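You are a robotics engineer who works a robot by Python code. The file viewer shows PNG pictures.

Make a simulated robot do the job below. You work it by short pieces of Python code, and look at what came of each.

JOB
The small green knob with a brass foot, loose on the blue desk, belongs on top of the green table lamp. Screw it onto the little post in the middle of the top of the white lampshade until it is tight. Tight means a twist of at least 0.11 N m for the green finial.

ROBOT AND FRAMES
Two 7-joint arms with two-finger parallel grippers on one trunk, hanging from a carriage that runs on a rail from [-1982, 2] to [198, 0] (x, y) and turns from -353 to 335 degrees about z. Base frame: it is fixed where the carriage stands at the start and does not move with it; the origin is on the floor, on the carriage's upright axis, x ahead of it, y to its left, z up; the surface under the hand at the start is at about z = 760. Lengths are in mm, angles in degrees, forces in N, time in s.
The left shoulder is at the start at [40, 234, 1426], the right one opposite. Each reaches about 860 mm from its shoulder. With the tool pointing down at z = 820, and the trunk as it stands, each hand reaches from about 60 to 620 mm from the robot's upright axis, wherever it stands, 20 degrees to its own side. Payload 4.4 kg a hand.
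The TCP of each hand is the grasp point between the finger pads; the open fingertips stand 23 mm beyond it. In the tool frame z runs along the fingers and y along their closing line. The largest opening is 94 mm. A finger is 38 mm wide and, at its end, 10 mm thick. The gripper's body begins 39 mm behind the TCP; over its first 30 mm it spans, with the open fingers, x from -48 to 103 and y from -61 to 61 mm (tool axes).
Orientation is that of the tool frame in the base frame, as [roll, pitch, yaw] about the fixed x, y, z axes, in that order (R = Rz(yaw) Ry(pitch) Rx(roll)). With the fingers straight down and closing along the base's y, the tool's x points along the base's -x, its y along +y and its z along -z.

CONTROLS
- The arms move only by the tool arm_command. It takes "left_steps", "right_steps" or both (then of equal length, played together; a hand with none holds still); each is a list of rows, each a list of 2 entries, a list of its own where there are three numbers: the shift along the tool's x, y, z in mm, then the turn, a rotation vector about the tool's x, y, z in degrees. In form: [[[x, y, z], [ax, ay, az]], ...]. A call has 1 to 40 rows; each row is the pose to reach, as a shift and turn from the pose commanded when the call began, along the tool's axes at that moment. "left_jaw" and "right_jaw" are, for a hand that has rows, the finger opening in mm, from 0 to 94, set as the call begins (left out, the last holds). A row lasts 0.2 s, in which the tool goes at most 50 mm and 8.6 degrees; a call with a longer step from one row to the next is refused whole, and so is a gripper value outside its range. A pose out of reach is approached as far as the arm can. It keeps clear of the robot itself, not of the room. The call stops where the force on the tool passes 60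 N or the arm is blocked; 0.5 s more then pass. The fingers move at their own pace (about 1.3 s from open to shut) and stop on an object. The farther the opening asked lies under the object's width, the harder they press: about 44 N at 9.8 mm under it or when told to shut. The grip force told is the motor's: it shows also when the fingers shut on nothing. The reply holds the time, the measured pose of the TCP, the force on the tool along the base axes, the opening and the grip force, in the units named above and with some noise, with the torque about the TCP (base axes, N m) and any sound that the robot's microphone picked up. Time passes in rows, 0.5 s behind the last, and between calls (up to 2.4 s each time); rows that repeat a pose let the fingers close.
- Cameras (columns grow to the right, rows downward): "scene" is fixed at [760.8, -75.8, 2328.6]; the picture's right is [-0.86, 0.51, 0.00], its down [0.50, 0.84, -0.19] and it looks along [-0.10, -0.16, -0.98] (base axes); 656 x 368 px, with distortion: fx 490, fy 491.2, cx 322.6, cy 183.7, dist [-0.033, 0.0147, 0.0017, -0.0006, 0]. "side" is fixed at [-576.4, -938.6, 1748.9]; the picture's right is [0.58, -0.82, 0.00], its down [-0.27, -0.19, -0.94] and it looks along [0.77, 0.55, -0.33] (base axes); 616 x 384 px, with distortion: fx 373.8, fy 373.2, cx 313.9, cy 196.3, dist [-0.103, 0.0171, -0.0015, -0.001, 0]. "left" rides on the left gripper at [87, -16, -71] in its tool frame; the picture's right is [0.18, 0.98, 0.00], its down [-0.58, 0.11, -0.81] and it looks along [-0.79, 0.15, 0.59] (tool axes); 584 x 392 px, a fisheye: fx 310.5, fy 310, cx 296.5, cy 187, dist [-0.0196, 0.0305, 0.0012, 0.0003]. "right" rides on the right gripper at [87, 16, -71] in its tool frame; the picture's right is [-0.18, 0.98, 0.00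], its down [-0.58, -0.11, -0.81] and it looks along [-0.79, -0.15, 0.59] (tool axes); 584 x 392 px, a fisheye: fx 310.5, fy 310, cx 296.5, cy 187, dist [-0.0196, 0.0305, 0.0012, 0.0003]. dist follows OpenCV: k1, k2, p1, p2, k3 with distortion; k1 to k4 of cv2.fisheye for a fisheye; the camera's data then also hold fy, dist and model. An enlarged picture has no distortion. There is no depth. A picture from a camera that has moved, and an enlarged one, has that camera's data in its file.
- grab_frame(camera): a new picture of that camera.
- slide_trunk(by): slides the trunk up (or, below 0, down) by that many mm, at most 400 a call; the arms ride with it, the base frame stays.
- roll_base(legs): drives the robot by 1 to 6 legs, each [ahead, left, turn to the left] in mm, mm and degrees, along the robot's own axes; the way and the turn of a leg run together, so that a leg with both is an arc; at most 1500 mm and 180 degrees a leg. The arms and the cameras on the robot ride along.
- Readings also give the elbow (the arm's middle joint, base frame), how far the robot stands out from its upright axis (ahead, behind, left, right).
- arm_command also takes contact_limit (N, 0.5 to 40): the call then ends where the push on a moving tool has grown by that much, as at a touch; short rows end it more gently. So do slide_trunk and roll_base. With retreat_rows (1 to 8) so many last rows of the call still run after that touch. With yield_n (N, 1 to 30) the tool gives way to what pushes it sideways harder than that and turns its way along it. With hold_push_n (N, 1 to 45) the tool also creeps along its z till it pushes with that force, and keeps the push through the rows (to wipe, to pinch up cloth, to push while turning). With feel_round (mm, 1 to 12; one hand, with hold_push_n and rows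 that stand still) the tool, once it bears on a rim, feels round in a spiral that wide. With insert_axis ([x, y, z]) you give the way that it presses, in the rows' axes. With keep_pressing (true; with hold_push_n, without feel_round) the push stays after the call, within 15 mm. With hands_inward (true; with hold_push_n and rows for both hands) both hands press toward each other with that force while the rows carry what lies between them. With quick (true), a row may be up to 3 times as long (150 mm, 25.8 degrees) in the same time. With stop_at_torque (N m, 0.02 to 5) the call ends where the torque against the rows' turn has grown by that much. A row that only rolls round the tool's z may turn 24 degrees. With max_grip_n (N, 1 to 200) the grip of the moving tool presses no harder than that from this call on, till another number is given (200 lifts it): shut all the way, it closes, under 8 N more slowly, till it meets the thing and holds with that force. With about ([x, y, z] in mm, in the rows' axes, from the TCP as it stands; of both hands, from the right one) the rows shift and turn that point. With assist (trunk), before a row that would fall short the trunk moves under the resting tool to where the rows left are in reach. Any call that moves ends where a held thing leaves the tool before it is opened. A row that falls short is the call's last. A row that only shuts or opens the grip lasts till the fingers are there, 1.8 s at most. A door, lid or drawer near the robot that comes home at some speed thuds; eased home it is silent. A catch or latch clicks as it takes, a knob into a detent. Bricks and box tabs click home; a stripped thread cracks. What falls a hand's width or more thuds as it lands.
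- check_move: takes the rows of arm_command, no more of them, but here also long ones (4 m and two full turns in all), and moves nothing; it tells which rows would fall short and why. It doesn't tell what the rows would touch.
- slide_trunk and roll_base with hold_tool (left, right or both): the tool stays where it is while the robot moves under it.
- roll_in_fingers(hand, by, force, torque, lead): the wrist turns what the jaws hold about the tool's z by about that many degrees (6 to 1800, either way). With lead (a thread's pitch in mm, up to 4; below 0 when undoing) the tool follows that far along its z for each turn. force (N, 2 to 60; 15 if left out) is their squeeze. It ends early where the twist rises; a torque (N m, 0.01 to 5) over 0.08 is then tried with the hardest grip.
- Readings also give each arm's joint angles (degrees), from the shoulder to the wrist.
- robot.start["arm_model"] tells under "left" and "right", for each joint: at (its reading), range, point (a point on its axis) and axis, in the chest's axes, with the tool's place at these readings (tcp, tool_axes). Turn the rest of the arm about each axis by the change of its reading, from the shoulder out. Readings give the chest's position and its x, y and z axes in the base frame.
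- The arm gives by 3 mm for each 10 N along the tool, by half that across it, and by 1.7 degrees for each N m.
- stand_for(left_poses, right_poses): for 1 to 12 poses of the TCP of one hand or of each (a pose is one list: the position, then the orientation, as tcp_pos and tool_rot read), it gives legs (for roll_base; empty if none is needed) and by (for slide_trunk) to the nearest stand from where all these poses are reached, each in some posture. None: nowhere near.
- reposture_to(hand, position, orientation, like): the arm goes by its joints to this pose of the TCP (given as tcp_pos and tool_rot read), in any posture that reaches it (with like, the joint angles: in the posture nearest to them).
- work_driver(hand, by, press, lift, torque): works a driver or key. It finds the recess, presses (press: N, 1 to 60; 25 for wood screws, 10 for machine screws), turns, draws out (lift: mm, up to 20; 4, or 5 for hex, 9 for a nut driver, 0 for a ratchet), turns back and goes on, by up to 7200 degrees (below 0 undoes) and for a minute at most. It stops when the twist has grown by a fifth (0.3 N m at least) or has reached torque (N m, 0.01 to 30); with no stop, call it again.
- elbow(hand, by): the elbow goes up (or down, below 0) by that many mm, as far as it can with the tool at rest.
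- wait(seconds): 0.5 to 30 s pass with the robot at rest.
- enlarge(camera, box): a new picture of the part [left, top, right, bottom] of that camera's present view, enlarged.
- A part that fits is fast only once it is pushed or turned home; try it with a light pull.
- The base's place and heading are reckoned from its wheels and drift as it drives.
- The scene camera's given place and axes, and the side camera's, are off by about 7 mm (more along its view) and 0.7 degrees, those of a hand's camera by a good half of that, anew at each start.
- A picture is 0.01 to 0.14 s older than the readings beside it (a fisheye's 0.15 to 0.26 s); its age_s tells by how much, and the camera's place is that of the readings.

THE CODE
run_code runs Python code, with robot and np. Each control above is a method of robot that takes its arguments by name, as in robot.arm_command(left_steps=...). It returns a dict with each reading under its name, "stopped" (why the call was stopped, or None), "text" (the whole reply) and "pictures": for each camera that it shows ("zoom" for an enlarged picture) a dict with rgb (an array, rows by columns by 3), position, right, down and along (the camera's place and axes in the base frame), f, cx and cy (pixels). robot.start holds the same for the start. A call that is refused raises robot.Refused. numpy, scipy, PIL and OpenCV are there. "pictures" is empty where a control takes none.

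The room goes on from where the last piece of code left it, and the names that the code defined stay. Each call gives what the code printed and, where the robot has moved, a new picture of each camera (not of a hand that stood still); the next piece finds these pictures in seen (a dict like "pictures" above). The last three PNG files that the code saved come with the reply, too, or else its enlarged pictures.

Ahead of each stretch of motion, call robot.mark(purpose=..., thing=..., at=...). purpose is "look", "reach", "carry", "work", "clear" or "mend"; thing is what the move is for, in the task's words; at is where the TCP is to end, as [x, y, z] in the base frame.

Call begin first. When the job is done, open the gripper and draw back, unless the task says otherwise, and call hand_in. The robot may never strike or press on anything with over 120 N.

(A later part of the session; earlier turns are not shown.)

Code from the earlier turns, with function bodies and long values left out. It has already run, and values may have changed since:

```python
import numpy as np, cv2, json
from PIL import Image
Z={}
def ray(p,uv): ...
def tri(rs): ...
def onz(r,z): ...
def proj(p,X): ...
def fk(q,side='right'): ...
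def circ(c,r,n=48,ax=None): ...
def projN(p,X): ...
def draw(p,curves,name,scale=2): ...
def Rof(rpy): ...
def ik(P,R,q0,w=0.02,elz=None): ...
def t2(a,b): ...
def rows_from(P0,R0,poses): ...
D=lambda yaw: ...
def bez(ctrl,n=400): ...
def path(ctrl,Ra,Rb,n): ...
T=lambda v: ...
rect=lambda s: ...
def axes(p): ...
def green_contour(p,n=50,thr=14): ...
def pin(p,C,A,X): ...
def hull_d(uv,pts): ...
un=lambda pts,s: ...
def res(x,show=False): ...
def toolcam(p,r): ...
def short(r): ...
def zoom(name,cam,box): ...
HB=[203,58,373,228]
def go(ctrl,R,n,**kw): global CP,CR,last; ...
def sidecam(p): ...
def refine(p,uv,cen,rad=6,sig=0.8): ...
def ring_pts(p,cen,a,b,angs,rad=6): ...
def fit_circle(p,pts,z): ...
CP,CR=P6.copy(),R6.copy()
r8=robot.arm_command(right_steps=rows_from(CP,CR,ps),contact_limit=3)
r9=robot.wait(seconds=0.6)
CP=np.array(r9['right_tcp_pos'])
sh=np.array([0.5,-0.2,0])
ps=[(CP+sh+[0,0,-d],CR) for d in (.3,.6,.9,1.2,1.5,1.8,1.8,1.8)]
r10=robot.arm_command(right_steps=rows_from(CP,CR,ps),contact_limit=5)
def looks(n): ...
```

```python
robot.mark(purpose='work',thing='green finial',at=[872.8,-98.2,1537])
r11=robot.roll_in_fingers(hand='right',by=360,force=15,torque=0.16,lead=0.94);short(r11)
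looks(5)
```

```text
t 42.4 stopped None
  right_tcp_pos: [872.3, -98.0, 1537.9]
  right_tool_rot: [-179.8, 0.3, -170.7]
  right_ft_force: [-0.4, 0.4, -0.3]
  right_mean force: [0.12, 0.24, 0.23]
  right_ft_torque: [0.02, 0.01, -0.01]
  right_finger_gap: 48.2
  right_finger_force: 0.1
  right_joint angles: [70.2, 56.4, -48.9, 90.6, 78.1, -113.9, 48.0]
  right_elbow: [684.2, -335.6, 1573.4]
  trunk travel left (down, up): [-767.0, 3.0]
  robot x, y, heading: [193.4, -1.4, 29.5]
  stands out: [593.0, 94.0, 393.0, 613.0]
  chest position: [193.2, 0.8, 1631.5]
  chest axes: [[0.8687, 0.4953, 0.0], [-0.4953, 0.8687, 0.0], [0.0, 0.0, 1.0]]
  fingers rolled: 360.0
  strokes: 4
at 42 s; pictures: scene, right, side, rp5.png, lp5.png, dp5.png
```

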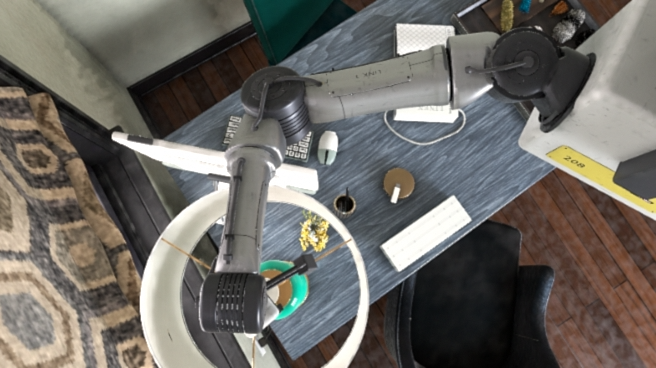

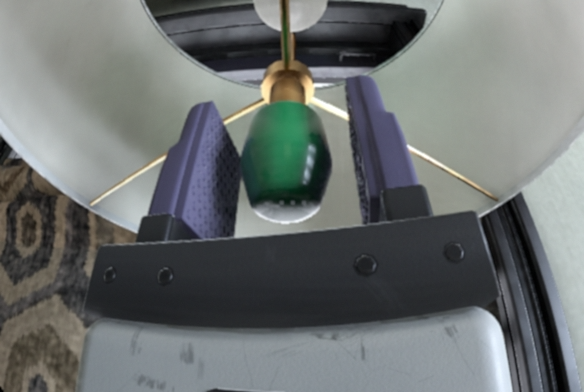

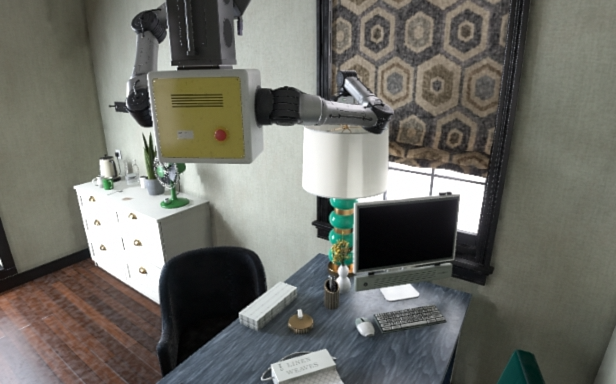

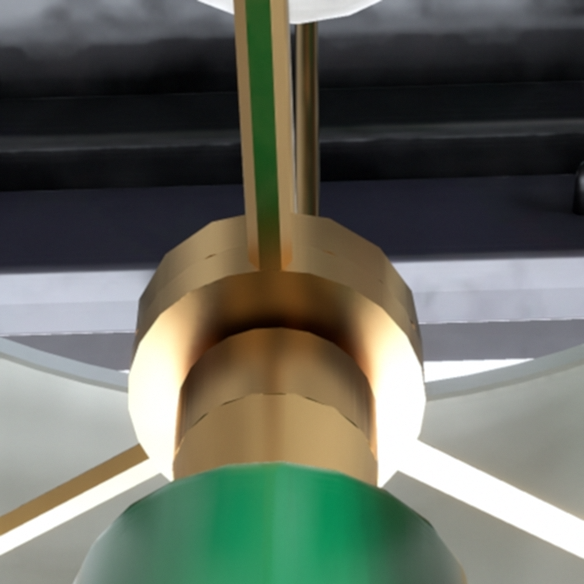

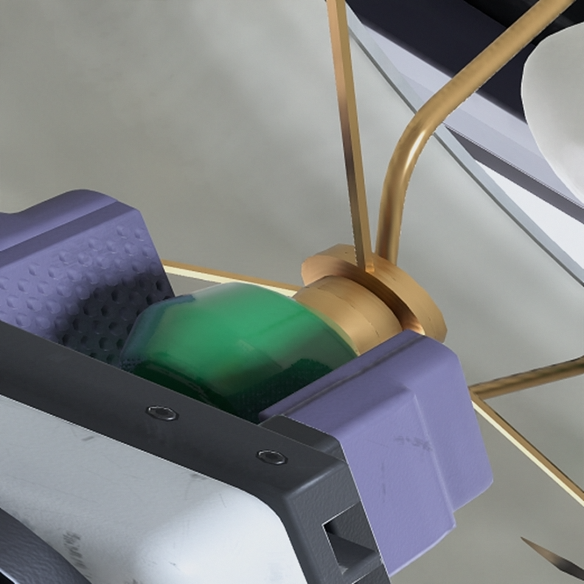

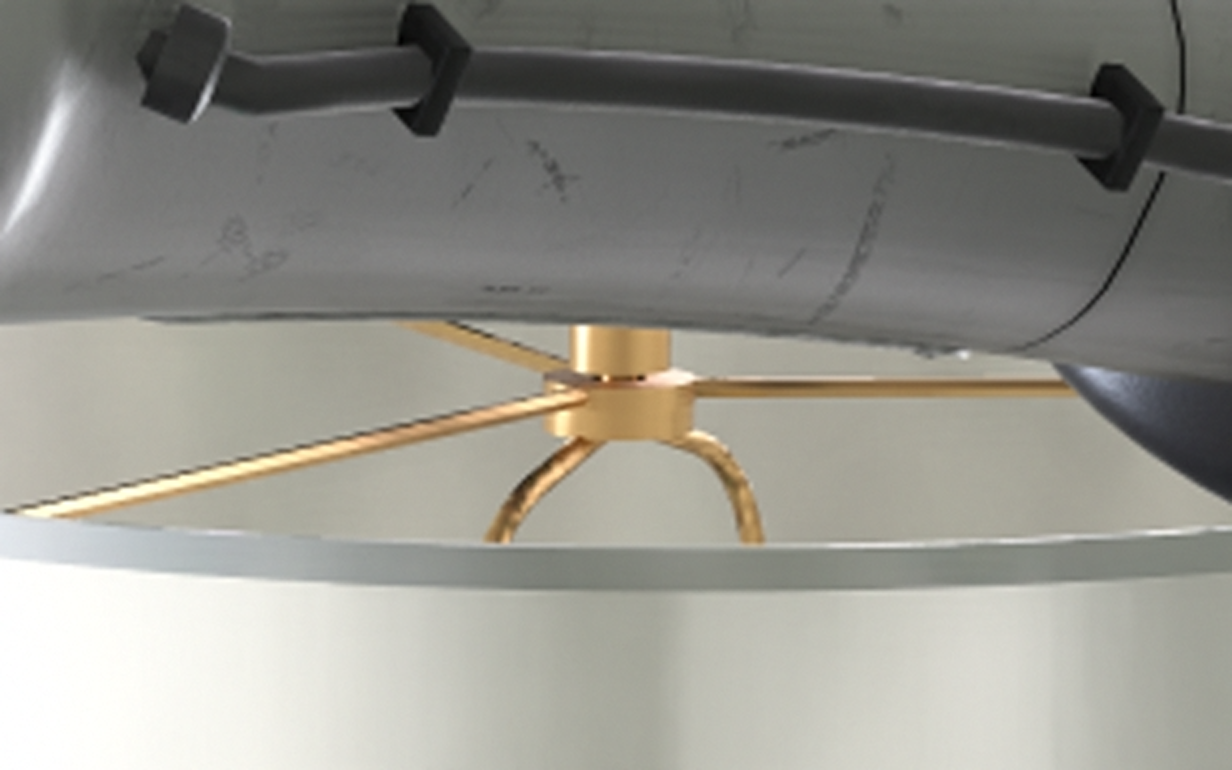

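```python
robot.mark(purpose='work',thing='green finial',at=[872.5,-98.1,1536.5])
r12=robot.roll_in_fingers(hand='right',by=900,force=15,torque=0.16,lead=0.94);short(r12)
looks(6)
```

```text
t 67.9 stopped the twist at the wrist rose to the torque asked for
  right_tcp_pos: [871.6, -98.3, 1538.2]
  right_tool_rot: [-179.7, 0.5, -161.1]
  right_ft_force: [0.1, 0.2, 0.4]
  right_mean force: [-0.4, 0.05, 0.2]
  right_ft_torque: [-0.02, -0.01, 0.0]
  right_finger_gap: 48.2
  right_finger_force: 0.0
  right_joint angles: [70.1, 56.5, -49.0, 90.8, 77.9, -113.8, 38.4]
  right_elbow: [684.2, -335.6, 1573.4]
  trunk travel left (down, up): [-768.0, 2.0]
  robot x, y, heading: [193.4, -1.4, 29.5]
  stands out: [593.0, 94.0, 393.0, 614.0]
  chest position: [193.2, 0.8, 1631.3]
  chest axes: [[0.8687, 0.4953, 0.0], [-0.4953, 0.8687, 0.0], [0.0, 0.0, 1.0]]
  fingers rolled: 164.0
  strokes: 6
  stopped: the twist at the wrist rose to the torque asked for
at 68 s; pictures: scene, right, side, rp6.png, lp6.png, dp6.png
```

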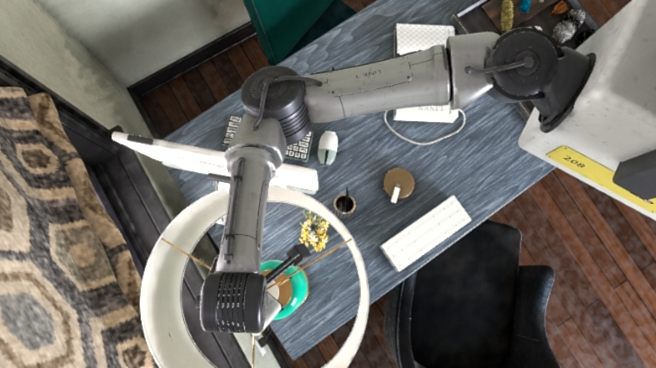

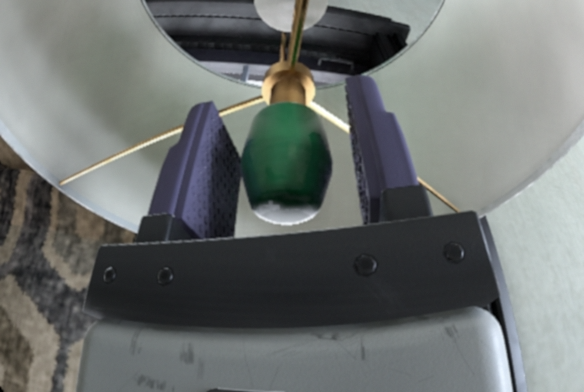

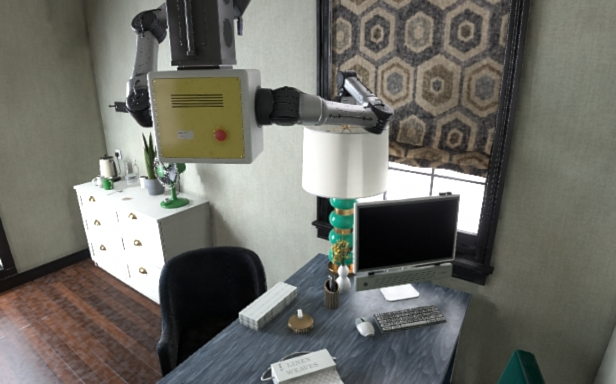

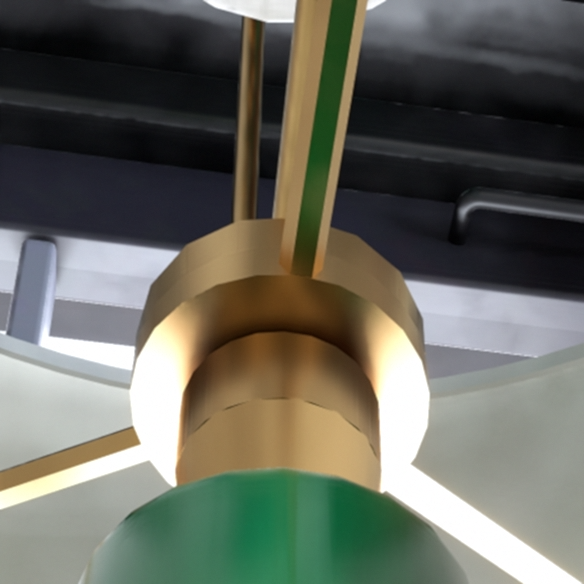

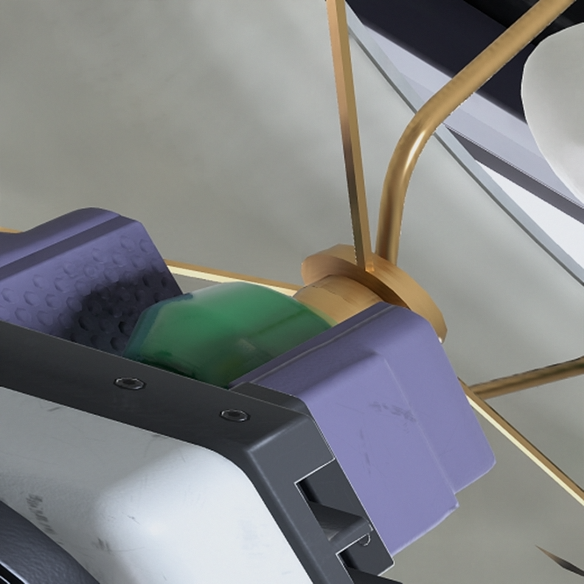

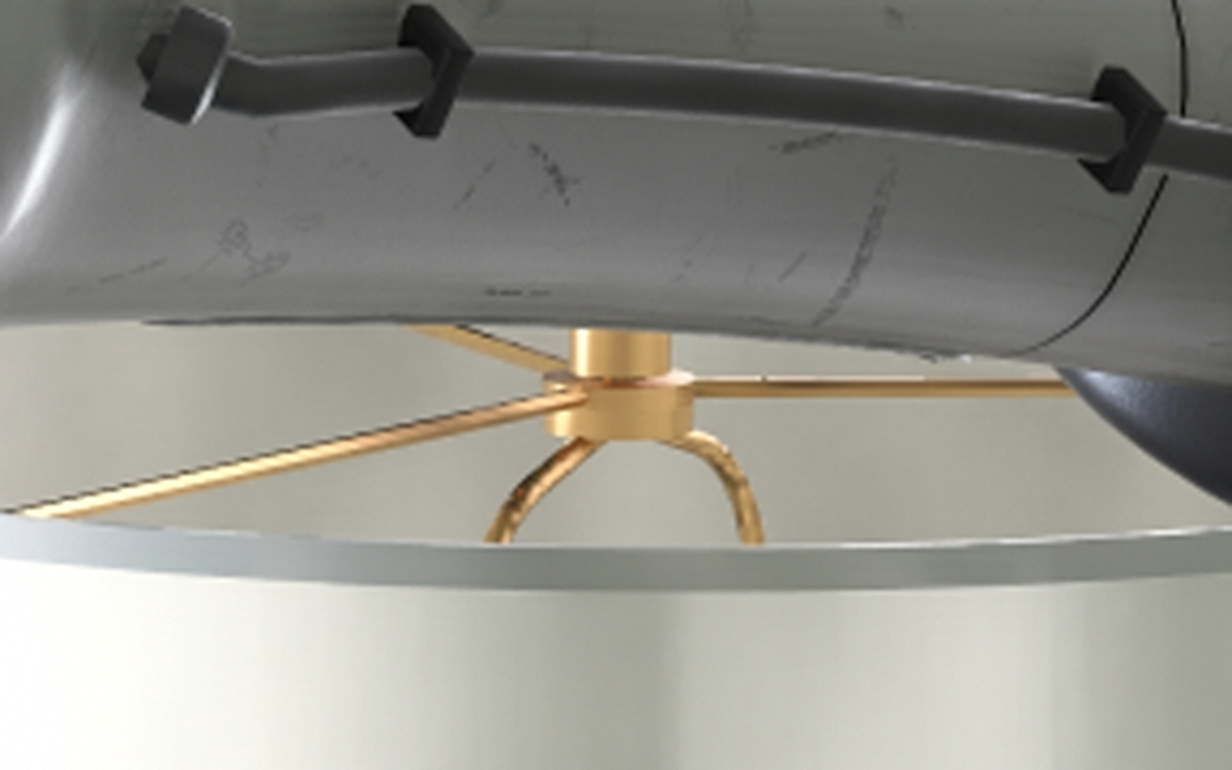

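```python
def gap(k,r,hc,fc):
    p=toolcam(Z[k],r)
    h=ring_pts(Z[k],hc[:2],hc[2],hc[3],np.r_[np.arange(160,250,4),np.arange(292,380,4)],5)
    f=ring_pts(Z[k],fc[:2],fc[2],fc[3],np.arange(200,342,4),5)
    H,e=fit_circle(p,h,1491.3)
    best=min(((np.linalg.norm(fit_circle(p,f,1491.3+g_)[0][:2]-H[:2]),g_) for g_ in np.arange(-1,4,.05)))
    print(k,'hub',H,round(e,3),'gap',np.round(best,2),fit_circle(p,f,1491.3+best[1]))
gap('rp4',r10,(279,391,148,126),(278,413,98,83))
gap('rp5',r11,(277,396,149,126),(276,410,98,83))
gap('rp6',r12,(280,401,150,127),(281,414,98,83))
tiles=[cv2.resize(Z[k]['rgb'][150:230,260:360],None,fx=8,fy=8,interpolation=cv2.INTER_CUBIC) for k in('dp2b','dp4','dp5','dp6')]
Image.fromarray(np.vstack([np.hstack(tiles[:2]),np.hstack(tiles[2:])])).save('a.png')
zoom('b','right',[268,58,310,100]);draw(Z['b'],[],'b.png')
zoom('c','right',HB);
```

```text
rp4 hub [874.06 -98.3   12.23] 0.03 gap [0.01 2.3 ] (array([874.05, -98.31,   8.11]), np.float64(0.016221456801884138))
rp5 hub [873.15 -98.3   12.19] 0.021 gap [0.02 1.35] (array([873.14, -98.29,   8.12]), np.float64(0.023828101133299917))
rp6 hub [873.31 -98.15  12.32] 0.027 gap [0.01 1.25] (array([873.31, -98.14,   8.2 ]), np.float64(0.01803996599690283))
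at 68 s; pictures: a.png, b.png, c.png
```

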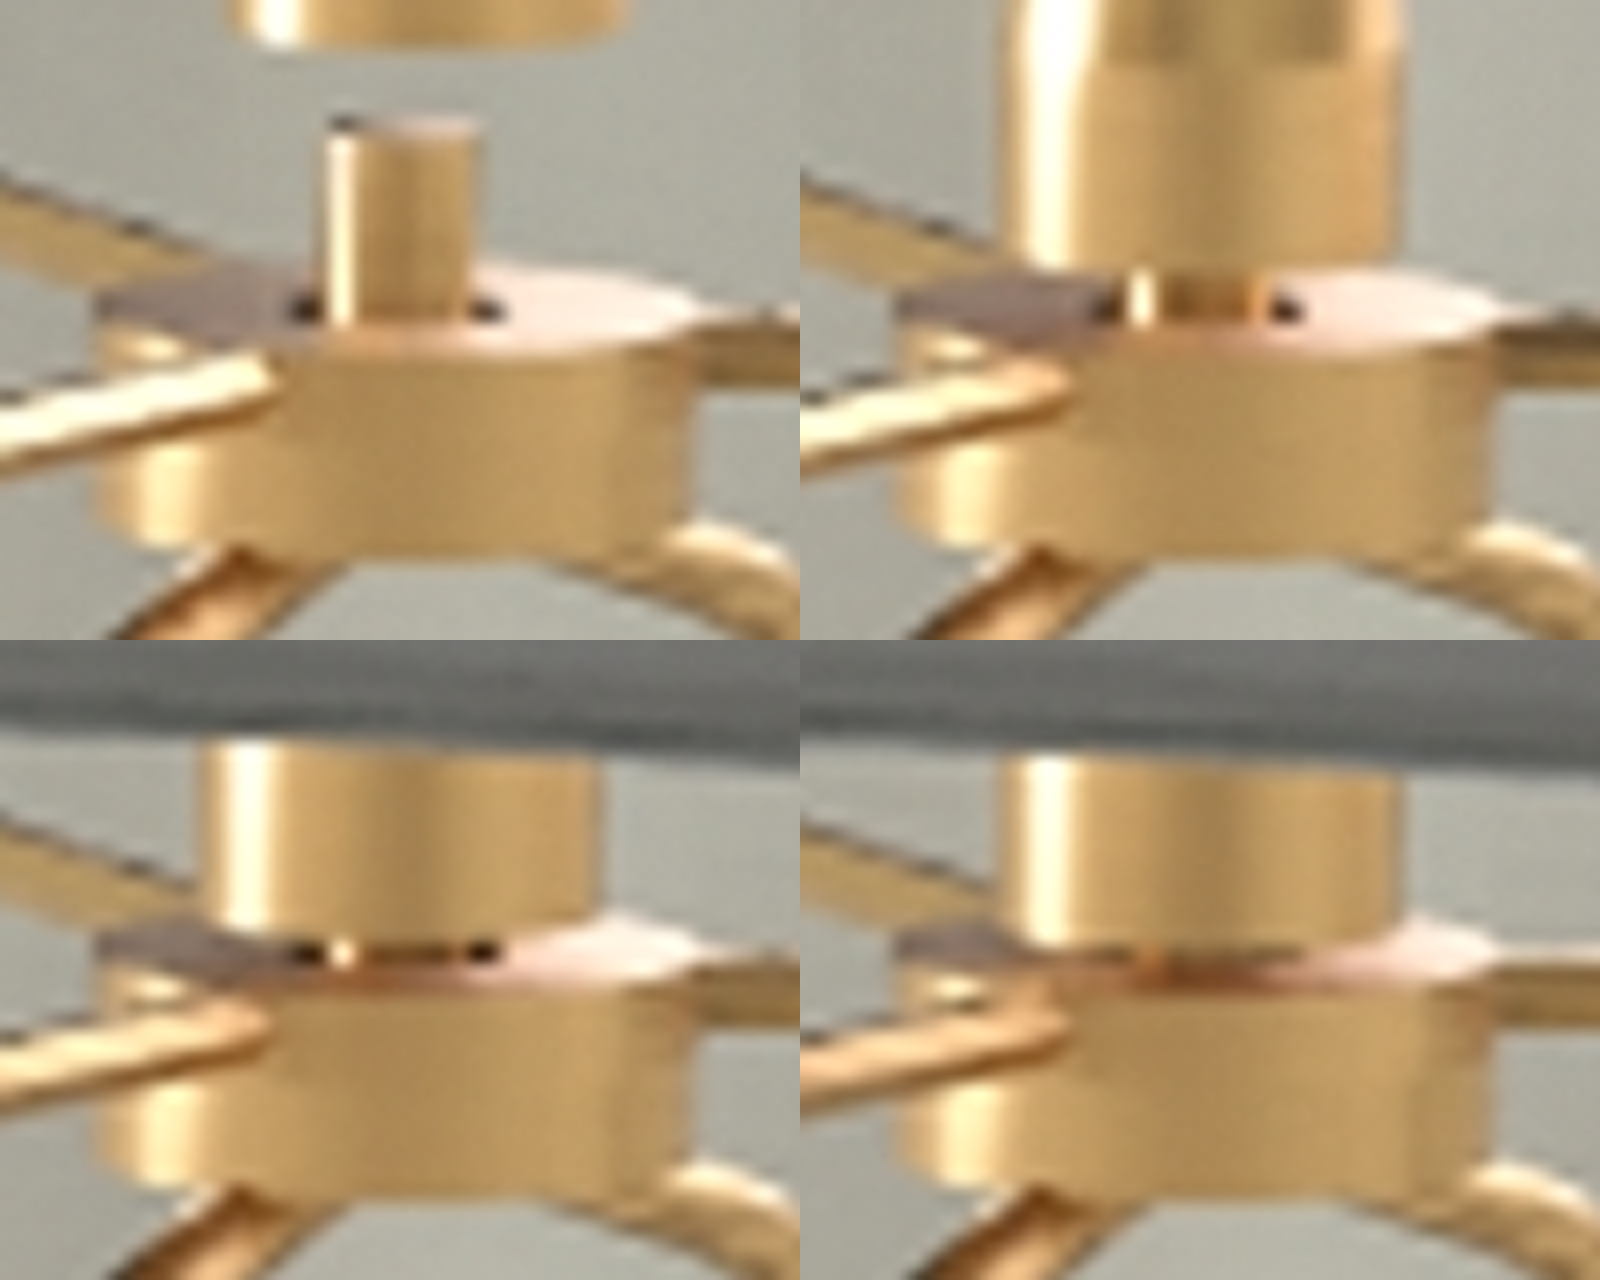

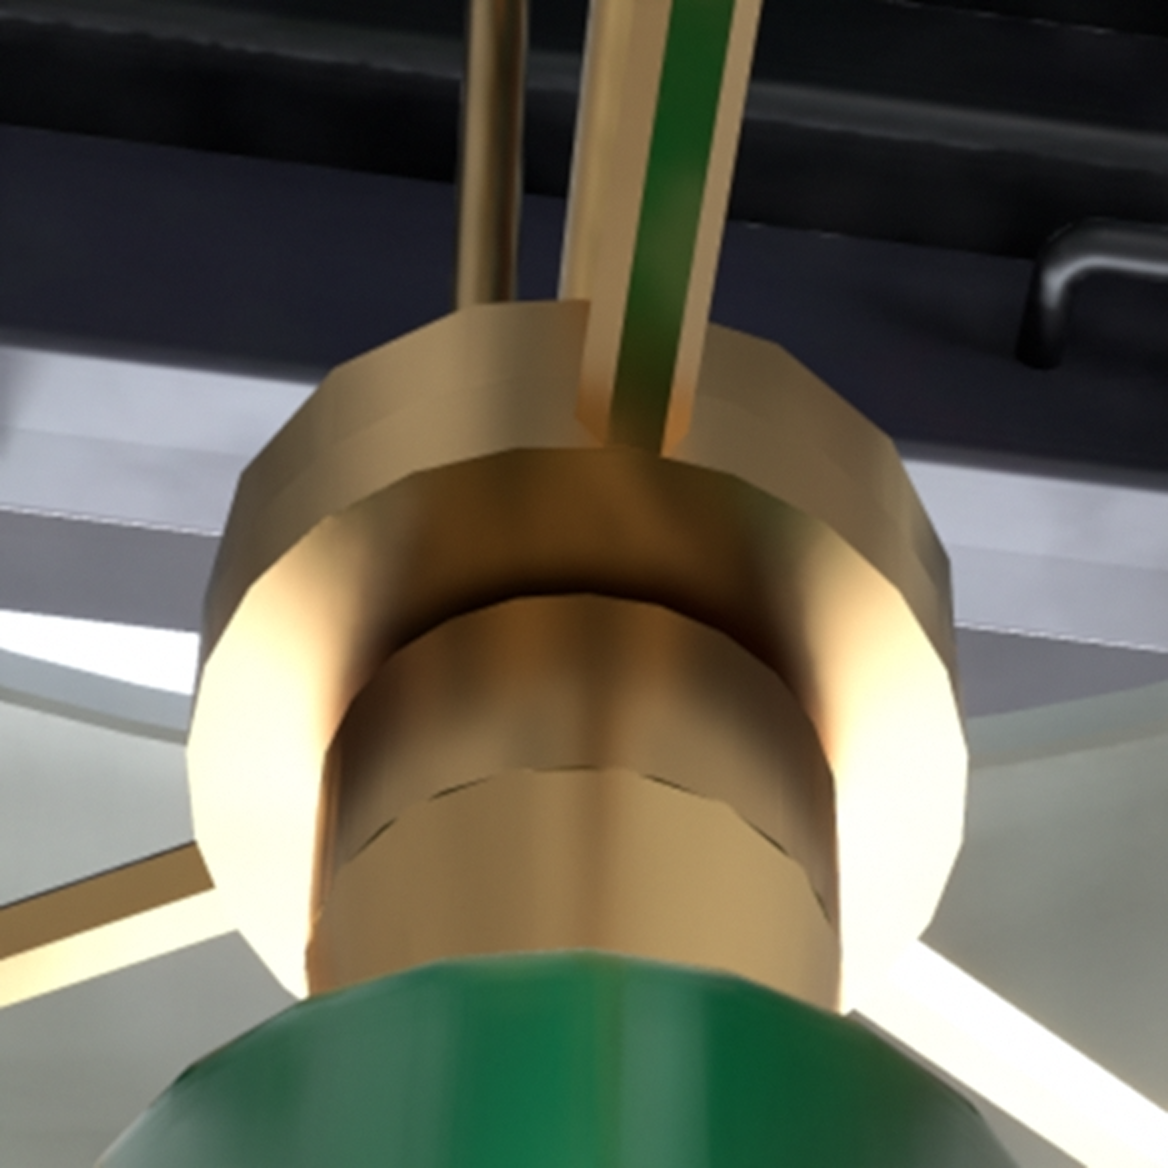

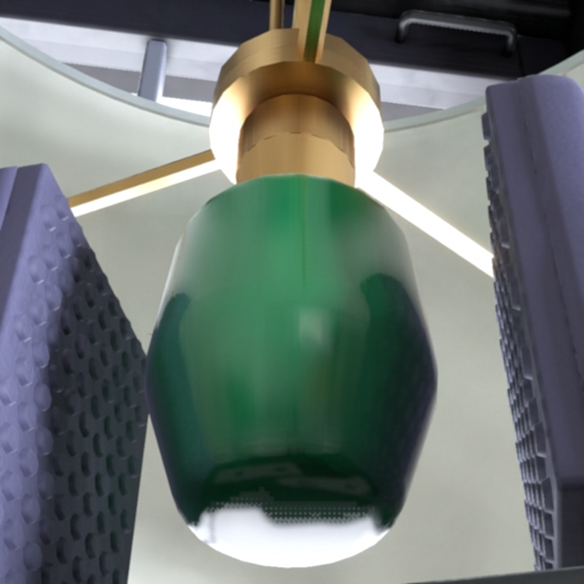

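```python
robot.mark(purpose='work',thing='green finial',at=[871.8,-98.2,1538])
r13=robot.arm_command(right_steps=[[[0,0,0],[0,0,0]]],right_jaw=0,max_grip_n=20);short(r13)
r14=robot.arm_command(right_steps=[[[0,0,0],[0,0,0.6*(i+1)]] for i in range(40)],stop_at_torque=0.17);short(r14)
tq=[r14['right_ft_torque']]
for i in range(2): tq.append(robot.wait(seconds=0.5)['right_ft_torque'])
print(tq)
looks(7)
```

```text
t 69.7 stopped None
  right_tcp_pos: [871.6, -98.3, 1538.2]
  right_tool_rot: [-179.7, 0.5, -161.1]
  right_ft_force: [-0.5, 0.2, 0.2]
  right_mean force: [-0.13, 0.1, 0.07]
  right_ft_torque: [-0.01, 0.0, 0.02]
  right_finger_gap: 31.3
  right_finger_force: 17.6
  right_joint angles: [70.0, 56.5, -49.0, 90.8, 77.9, -113.8, 38.4]
  right_elbow: [684.2, -335.6, 1573.4]
  right joints allow a turn about the tool's z of: [130.0, -210.0]
  trunk travel left (down, up): [-768.0, 2.0]
  robot x, y, heading: [193.4, -1.4, 29.5]
  stands out: [593.0, 94.0, 393.0, 614.0]
  chest position: [193.2, 0.8, 1631.3]
  chest axes: [[0.8688, 0.4952, 0.0], [-0.4952, 0.8688, 0.0], [0.0, 0.0, 1.0]]
t 70.8 stopped stopped in row 4 (right hand): the torque grew by the amount asked; the commanded pose is now the measured one
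  right_tcp_pos: [871.6, -98.4, 1538.2]
  right_tool_rot: [-179.7, 0.4, -161.9]
  right_ft_force: [-1.1, 1.2, 0.9]
  right_ft_torque: [0.01, 0.0, -0.12]
  right_finger_gap: 31.3
  right_finger_force: 16.8
  right_joint angles: [72.2, 57.5, -52.6, 90.8, 79.6, -111.9, 39.7]
  right_elbow: [685.0, -339.6, 1581.8]
  right joints allow a turn about the tool's z of: [130.0, -210.0]
  trunk travel left (down, up): [-769.0, 1.0]
  robot x, y, heading: [193.4, -1.4, 29.5]
  stands out: [592.0, 94.0, 393.0, 616.0]
  chest position: [195.2, 0.7, 1631.6]
  chest axes: [[0.8688, 0.4952, 0.0], [-0.4952, 0.8688, 0.0001], [0.0, 0.0, 1.0]]
  stopped in row 4 (right hand): the torque grew by the amount asked; the commanded pose is now the measured one
[[0.01, 0.0, -0.12], [0.0, 0.03, -0.1], [-0.02, 0.03, -0.07]]
at 72 s; pictures: scene, right, side, rp7.png, lp7.png, dp7.png
```

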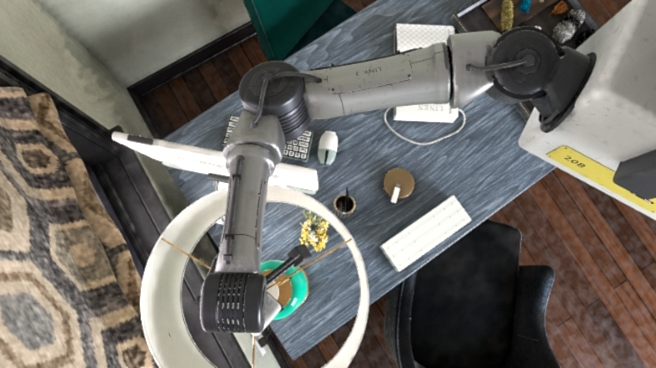

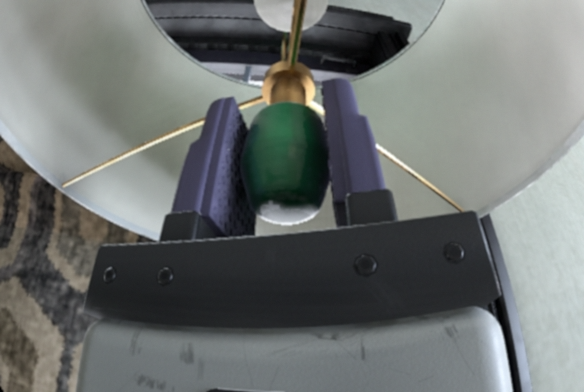

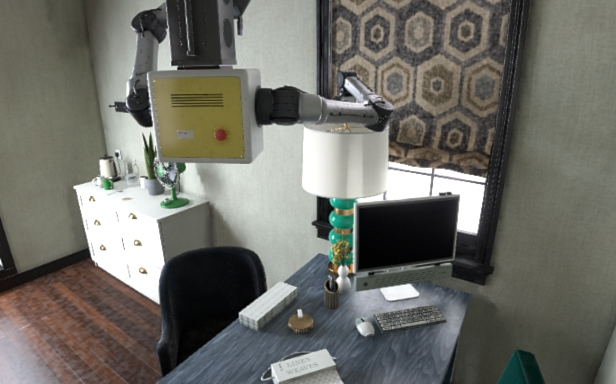

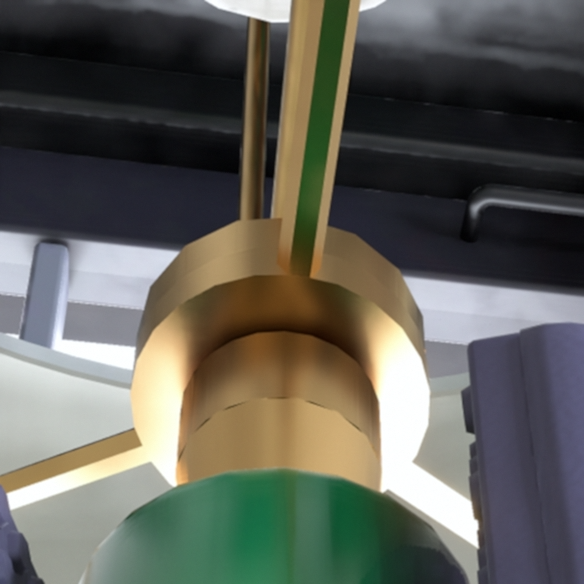

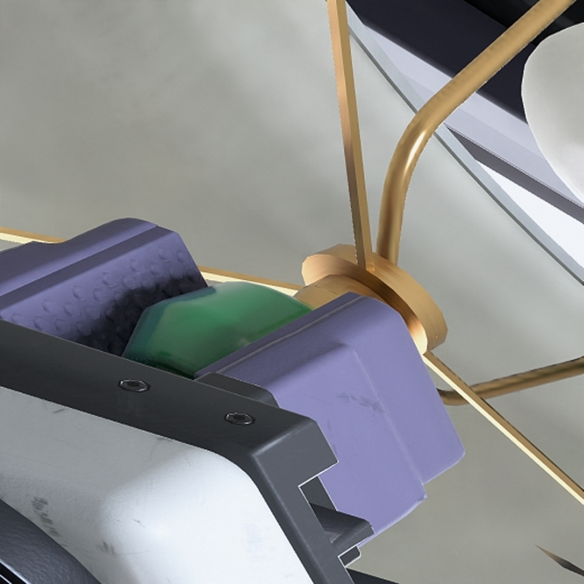

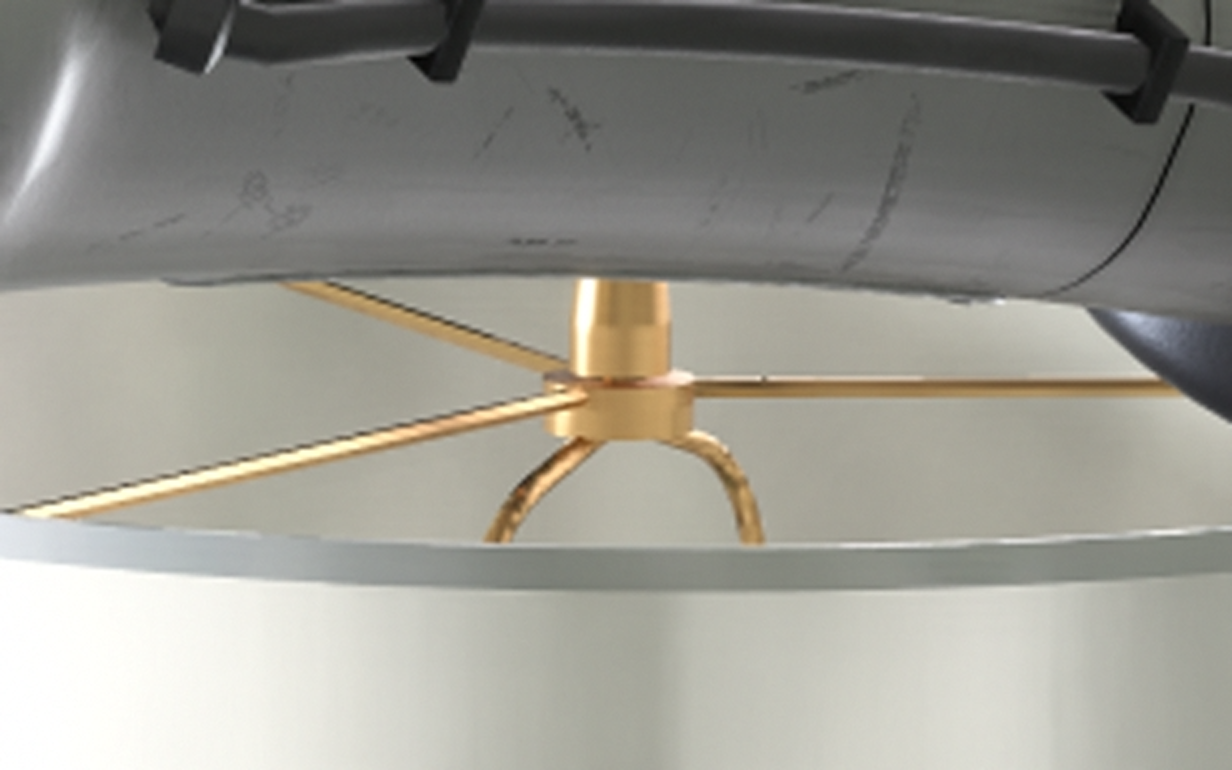

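```python
def ov(a,b):
    A=cv2.cvtColor(a,cv2.COLOR_RGB2GRAY);B=cv2.cvtColor(b,cv2.COLOR_RGB2GRAY)
    return np.clip(128+3*(B.astype(int)-A),0,255).astype(np.uint8)
Image.fromarray(np.hstack([ov(Z['lp2']['rgb'],Z['lp5']['rgb']),ov(Z['lp5']['rgb'],Z['lp6']['rgb']),ov(Z['lp6']['rgb'],Z['lp7']['rgb'])])).save('a.png')
zoom('c2','right',HB)
Image.fromarray(np.hstack([Z['c']['rgb'],Z['c2']['rgb'],Z['held']['rgb']])).save('c2.png')
```

```text
at 72 s; pictures: a.png, c2.png
```

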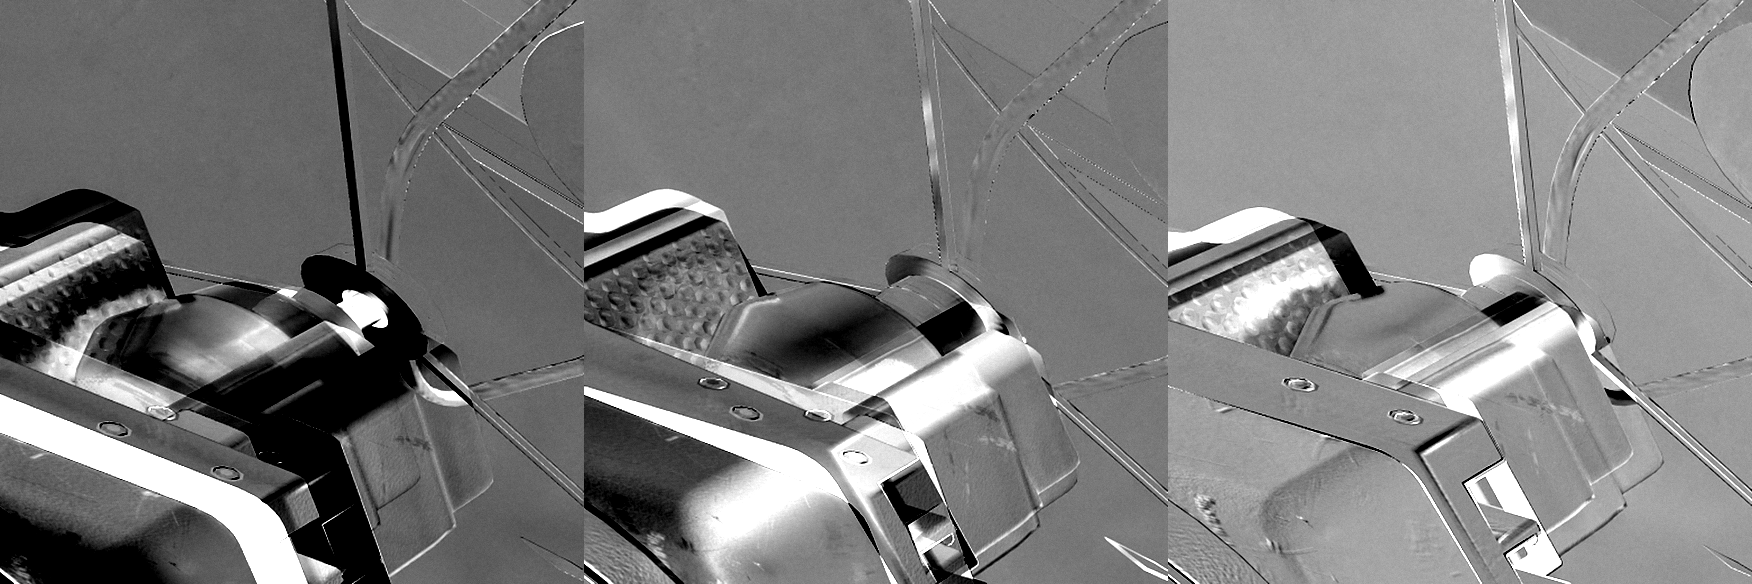

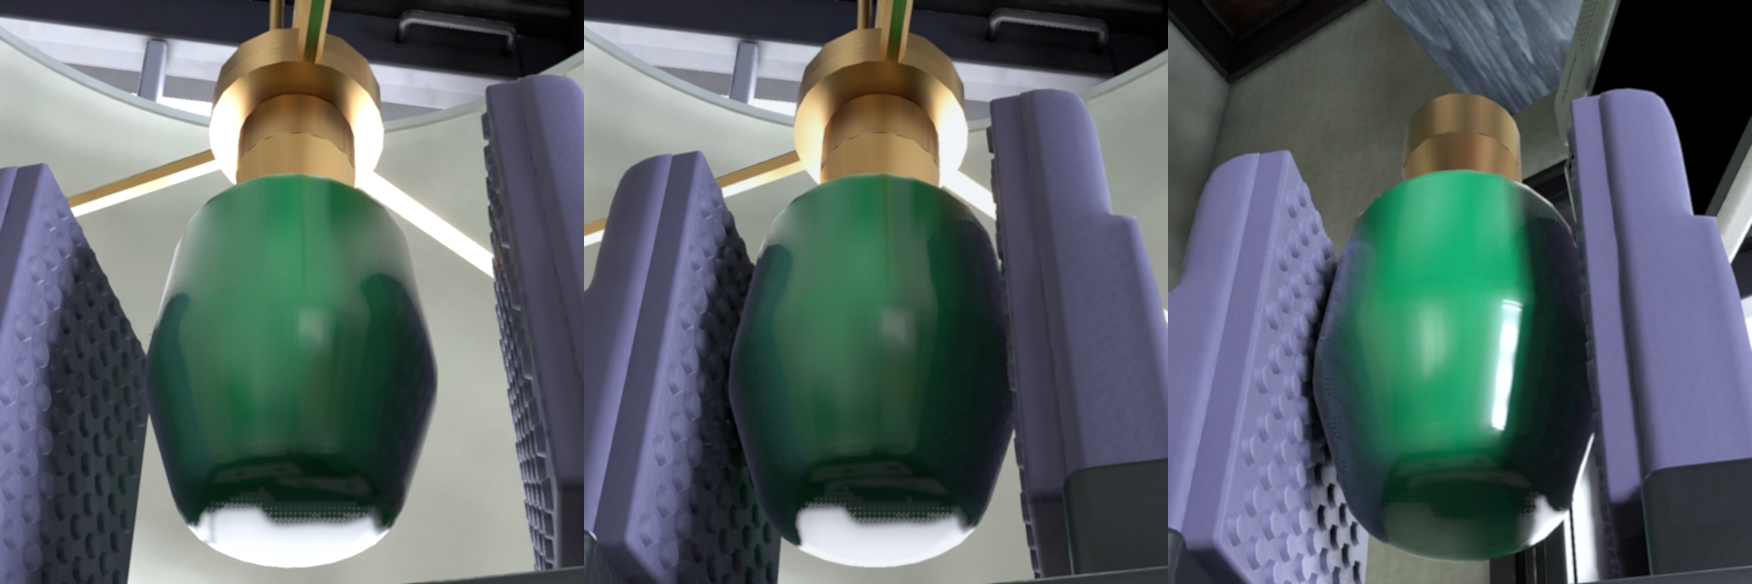

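```python
robot.mark(purpose='work',thing='green finial',at=[871.6,-98.4,1538.2])
r15=robot.arm_command(right_steps=[[[0,0,0],[0,0,0.4*(i+1)]] for i in range(6)],stop_at_torque=0.38);short(r15)
print(robot.wait(seconds=0.5)['right_ft_torque'])
looks(8)
```

```text
t 73.8 stopped None
  right_tcp_pos: [871.6, -98.4, 1538.2]
  right_tool_rot: [-179.7, 0.5, -163.6]
  right_ft_force: [-0.1, 0.2, 1.4]
  right_ft_torque: [-0.02, 0.01, 0.2]
  right_finger_gap: 31.3
  right_finger_force: 17.1
  right_joint angles: [79.9, 60.0, -64.5, 90.9, 84.5, -106.6, 42.2]
  right_elbow: [680.1, -349.4, 1608.9]
  right joints allow a turn about the tool's z of: [130.0, -210.0]
  trunk travel left (down, up): [-769.0, 1.0]
  robot x, y, heading: [193.3, -1.4, 29.5]
  stands out: [592.0, 94.0, 393.0, 621.0]
  chest position: [195.3, 0.7, 1631.4]
  chest axes: [[0.8688, 0.4952, 0.0001], [-0.4952, 0.8688, -0.0001], [-0.0001, 0.0001, 1.0]]
[-0.01, -0.03, 0.21]
at 74 s; pictures: scene, side, rp8.png, lp8.png, dp8.png
```

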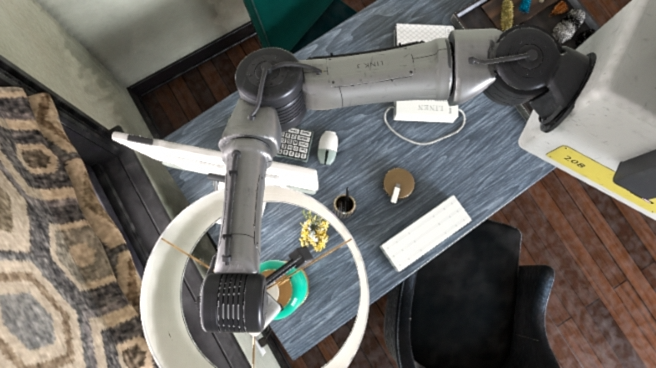

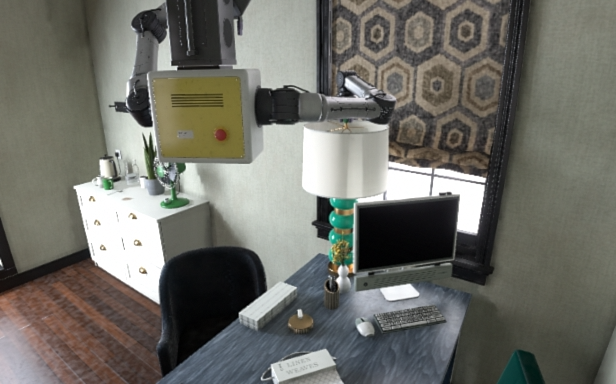

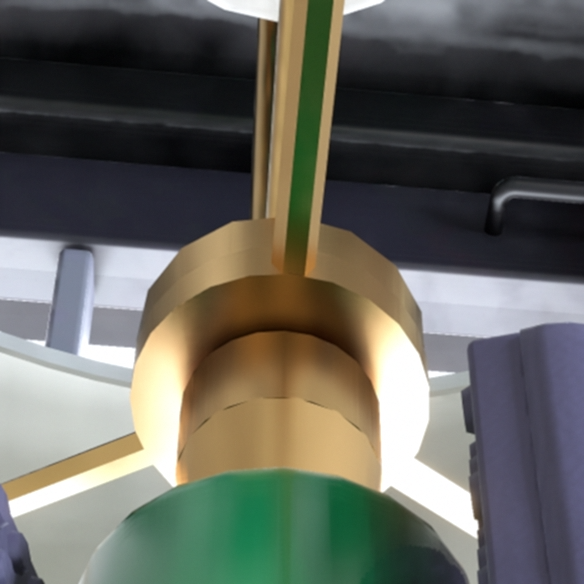

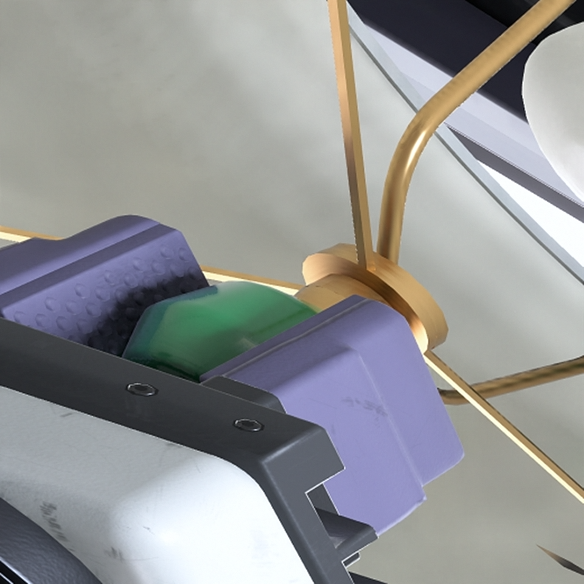

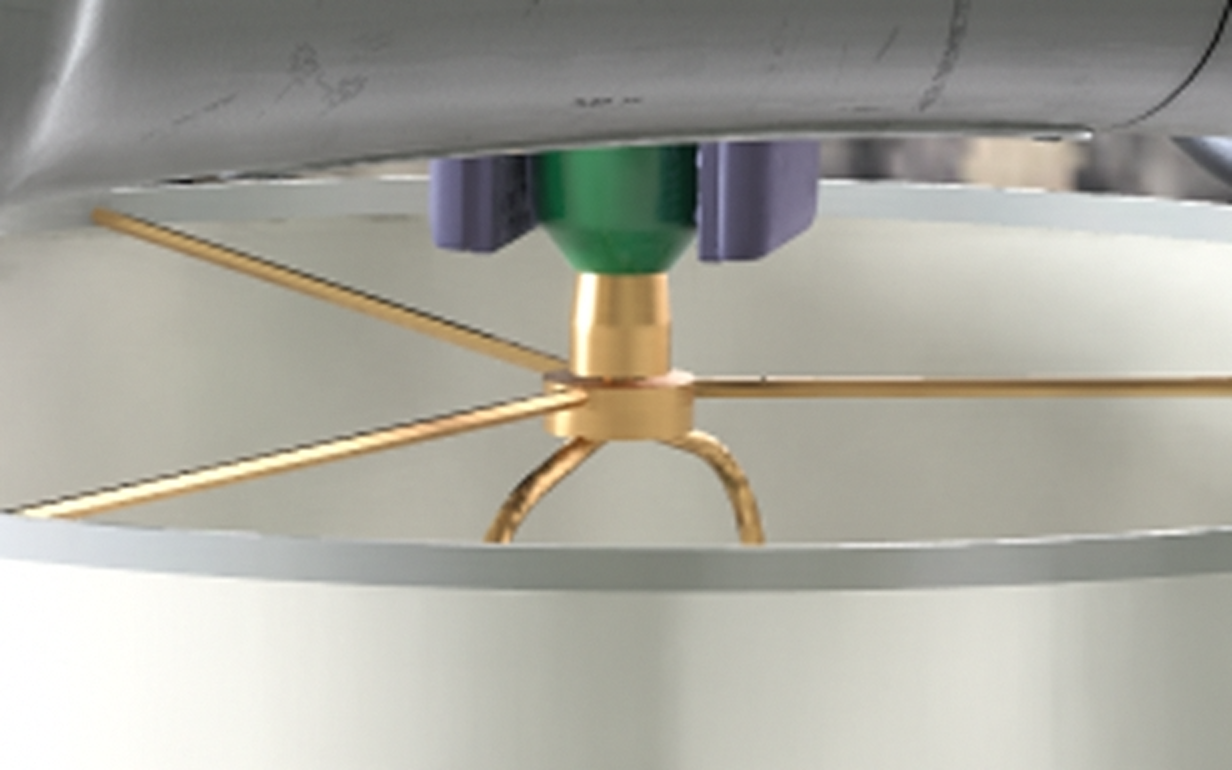

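```python
CP=np.array(r15['right_tcp_pos']);CR=Rof(r15['right_tool_rot'])
end=np.array([790,-150,1650.])
ctrl=[CP+[0,0,75],CP+[0,0,112],end]
ck=robot.check_move(right_steps=rows_from(CP,CR,path([CP]+ctrl,CR,CR,9)));print(ck['text'])
assert ck['text'].startswith('every row')
robot.mark(purpose='clear',thing='green finial',at=end.tolist())
r16=robot.arm_command(right_steps=[[[0,0,0],[0,0,0]]],right_jaw=65);print(r16['right_finger_gap'],r16['stopped'])
assert r16['right_finger_gap']>50
r17=go(ctrl,CR,9)
zoom('e1','side',[339,118,353,130]);draw(Z['e1'],[],'e1.png')
zoom('e2','left',[15,20,55,54]);zoom('e3','scene',[226,276,286,316]);
```

```text
every row is in reach
65.1 None
t 77.6 stopped None
  right_tcp_pos: [789.1, -149.6, 1650.6]
  right_tool_rot: [-179.7, 0.6, -164.2]
  right_ft_force: [-0.3, 0.6, 0.7]
  right_ft_torque: [-0.01, 0.02, 0.01]
  right_finger_gap: 65.1
  right_finger_force: 0.1
  right_joint angles: [106.4, 70.7, -80.3, 104.6, 101.6, -112.6, 50.5]
  right_elbow: [643.4, -413.1, 1677.3]
  right joints allow a turn about the tool's z of: [120.0, -220.0]
  trunk travel left (down, up): [-769.0, 1.0]
  robot x, y, heading: [193.4, -1.4, 29.5]
  stands out: [496.0, 94.0, 393.0, 650.0]
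  chest position: [195.2, 0.7, 1631.9]
  chest axes: [[0.8687, 0.4953, 0.0], [-0.4953, 0.8687, 0.0], [0.0, 0.0, 1.0]]
at 78 s; pictures: scene, right, side, e1.png, e2.png, e3.png
```

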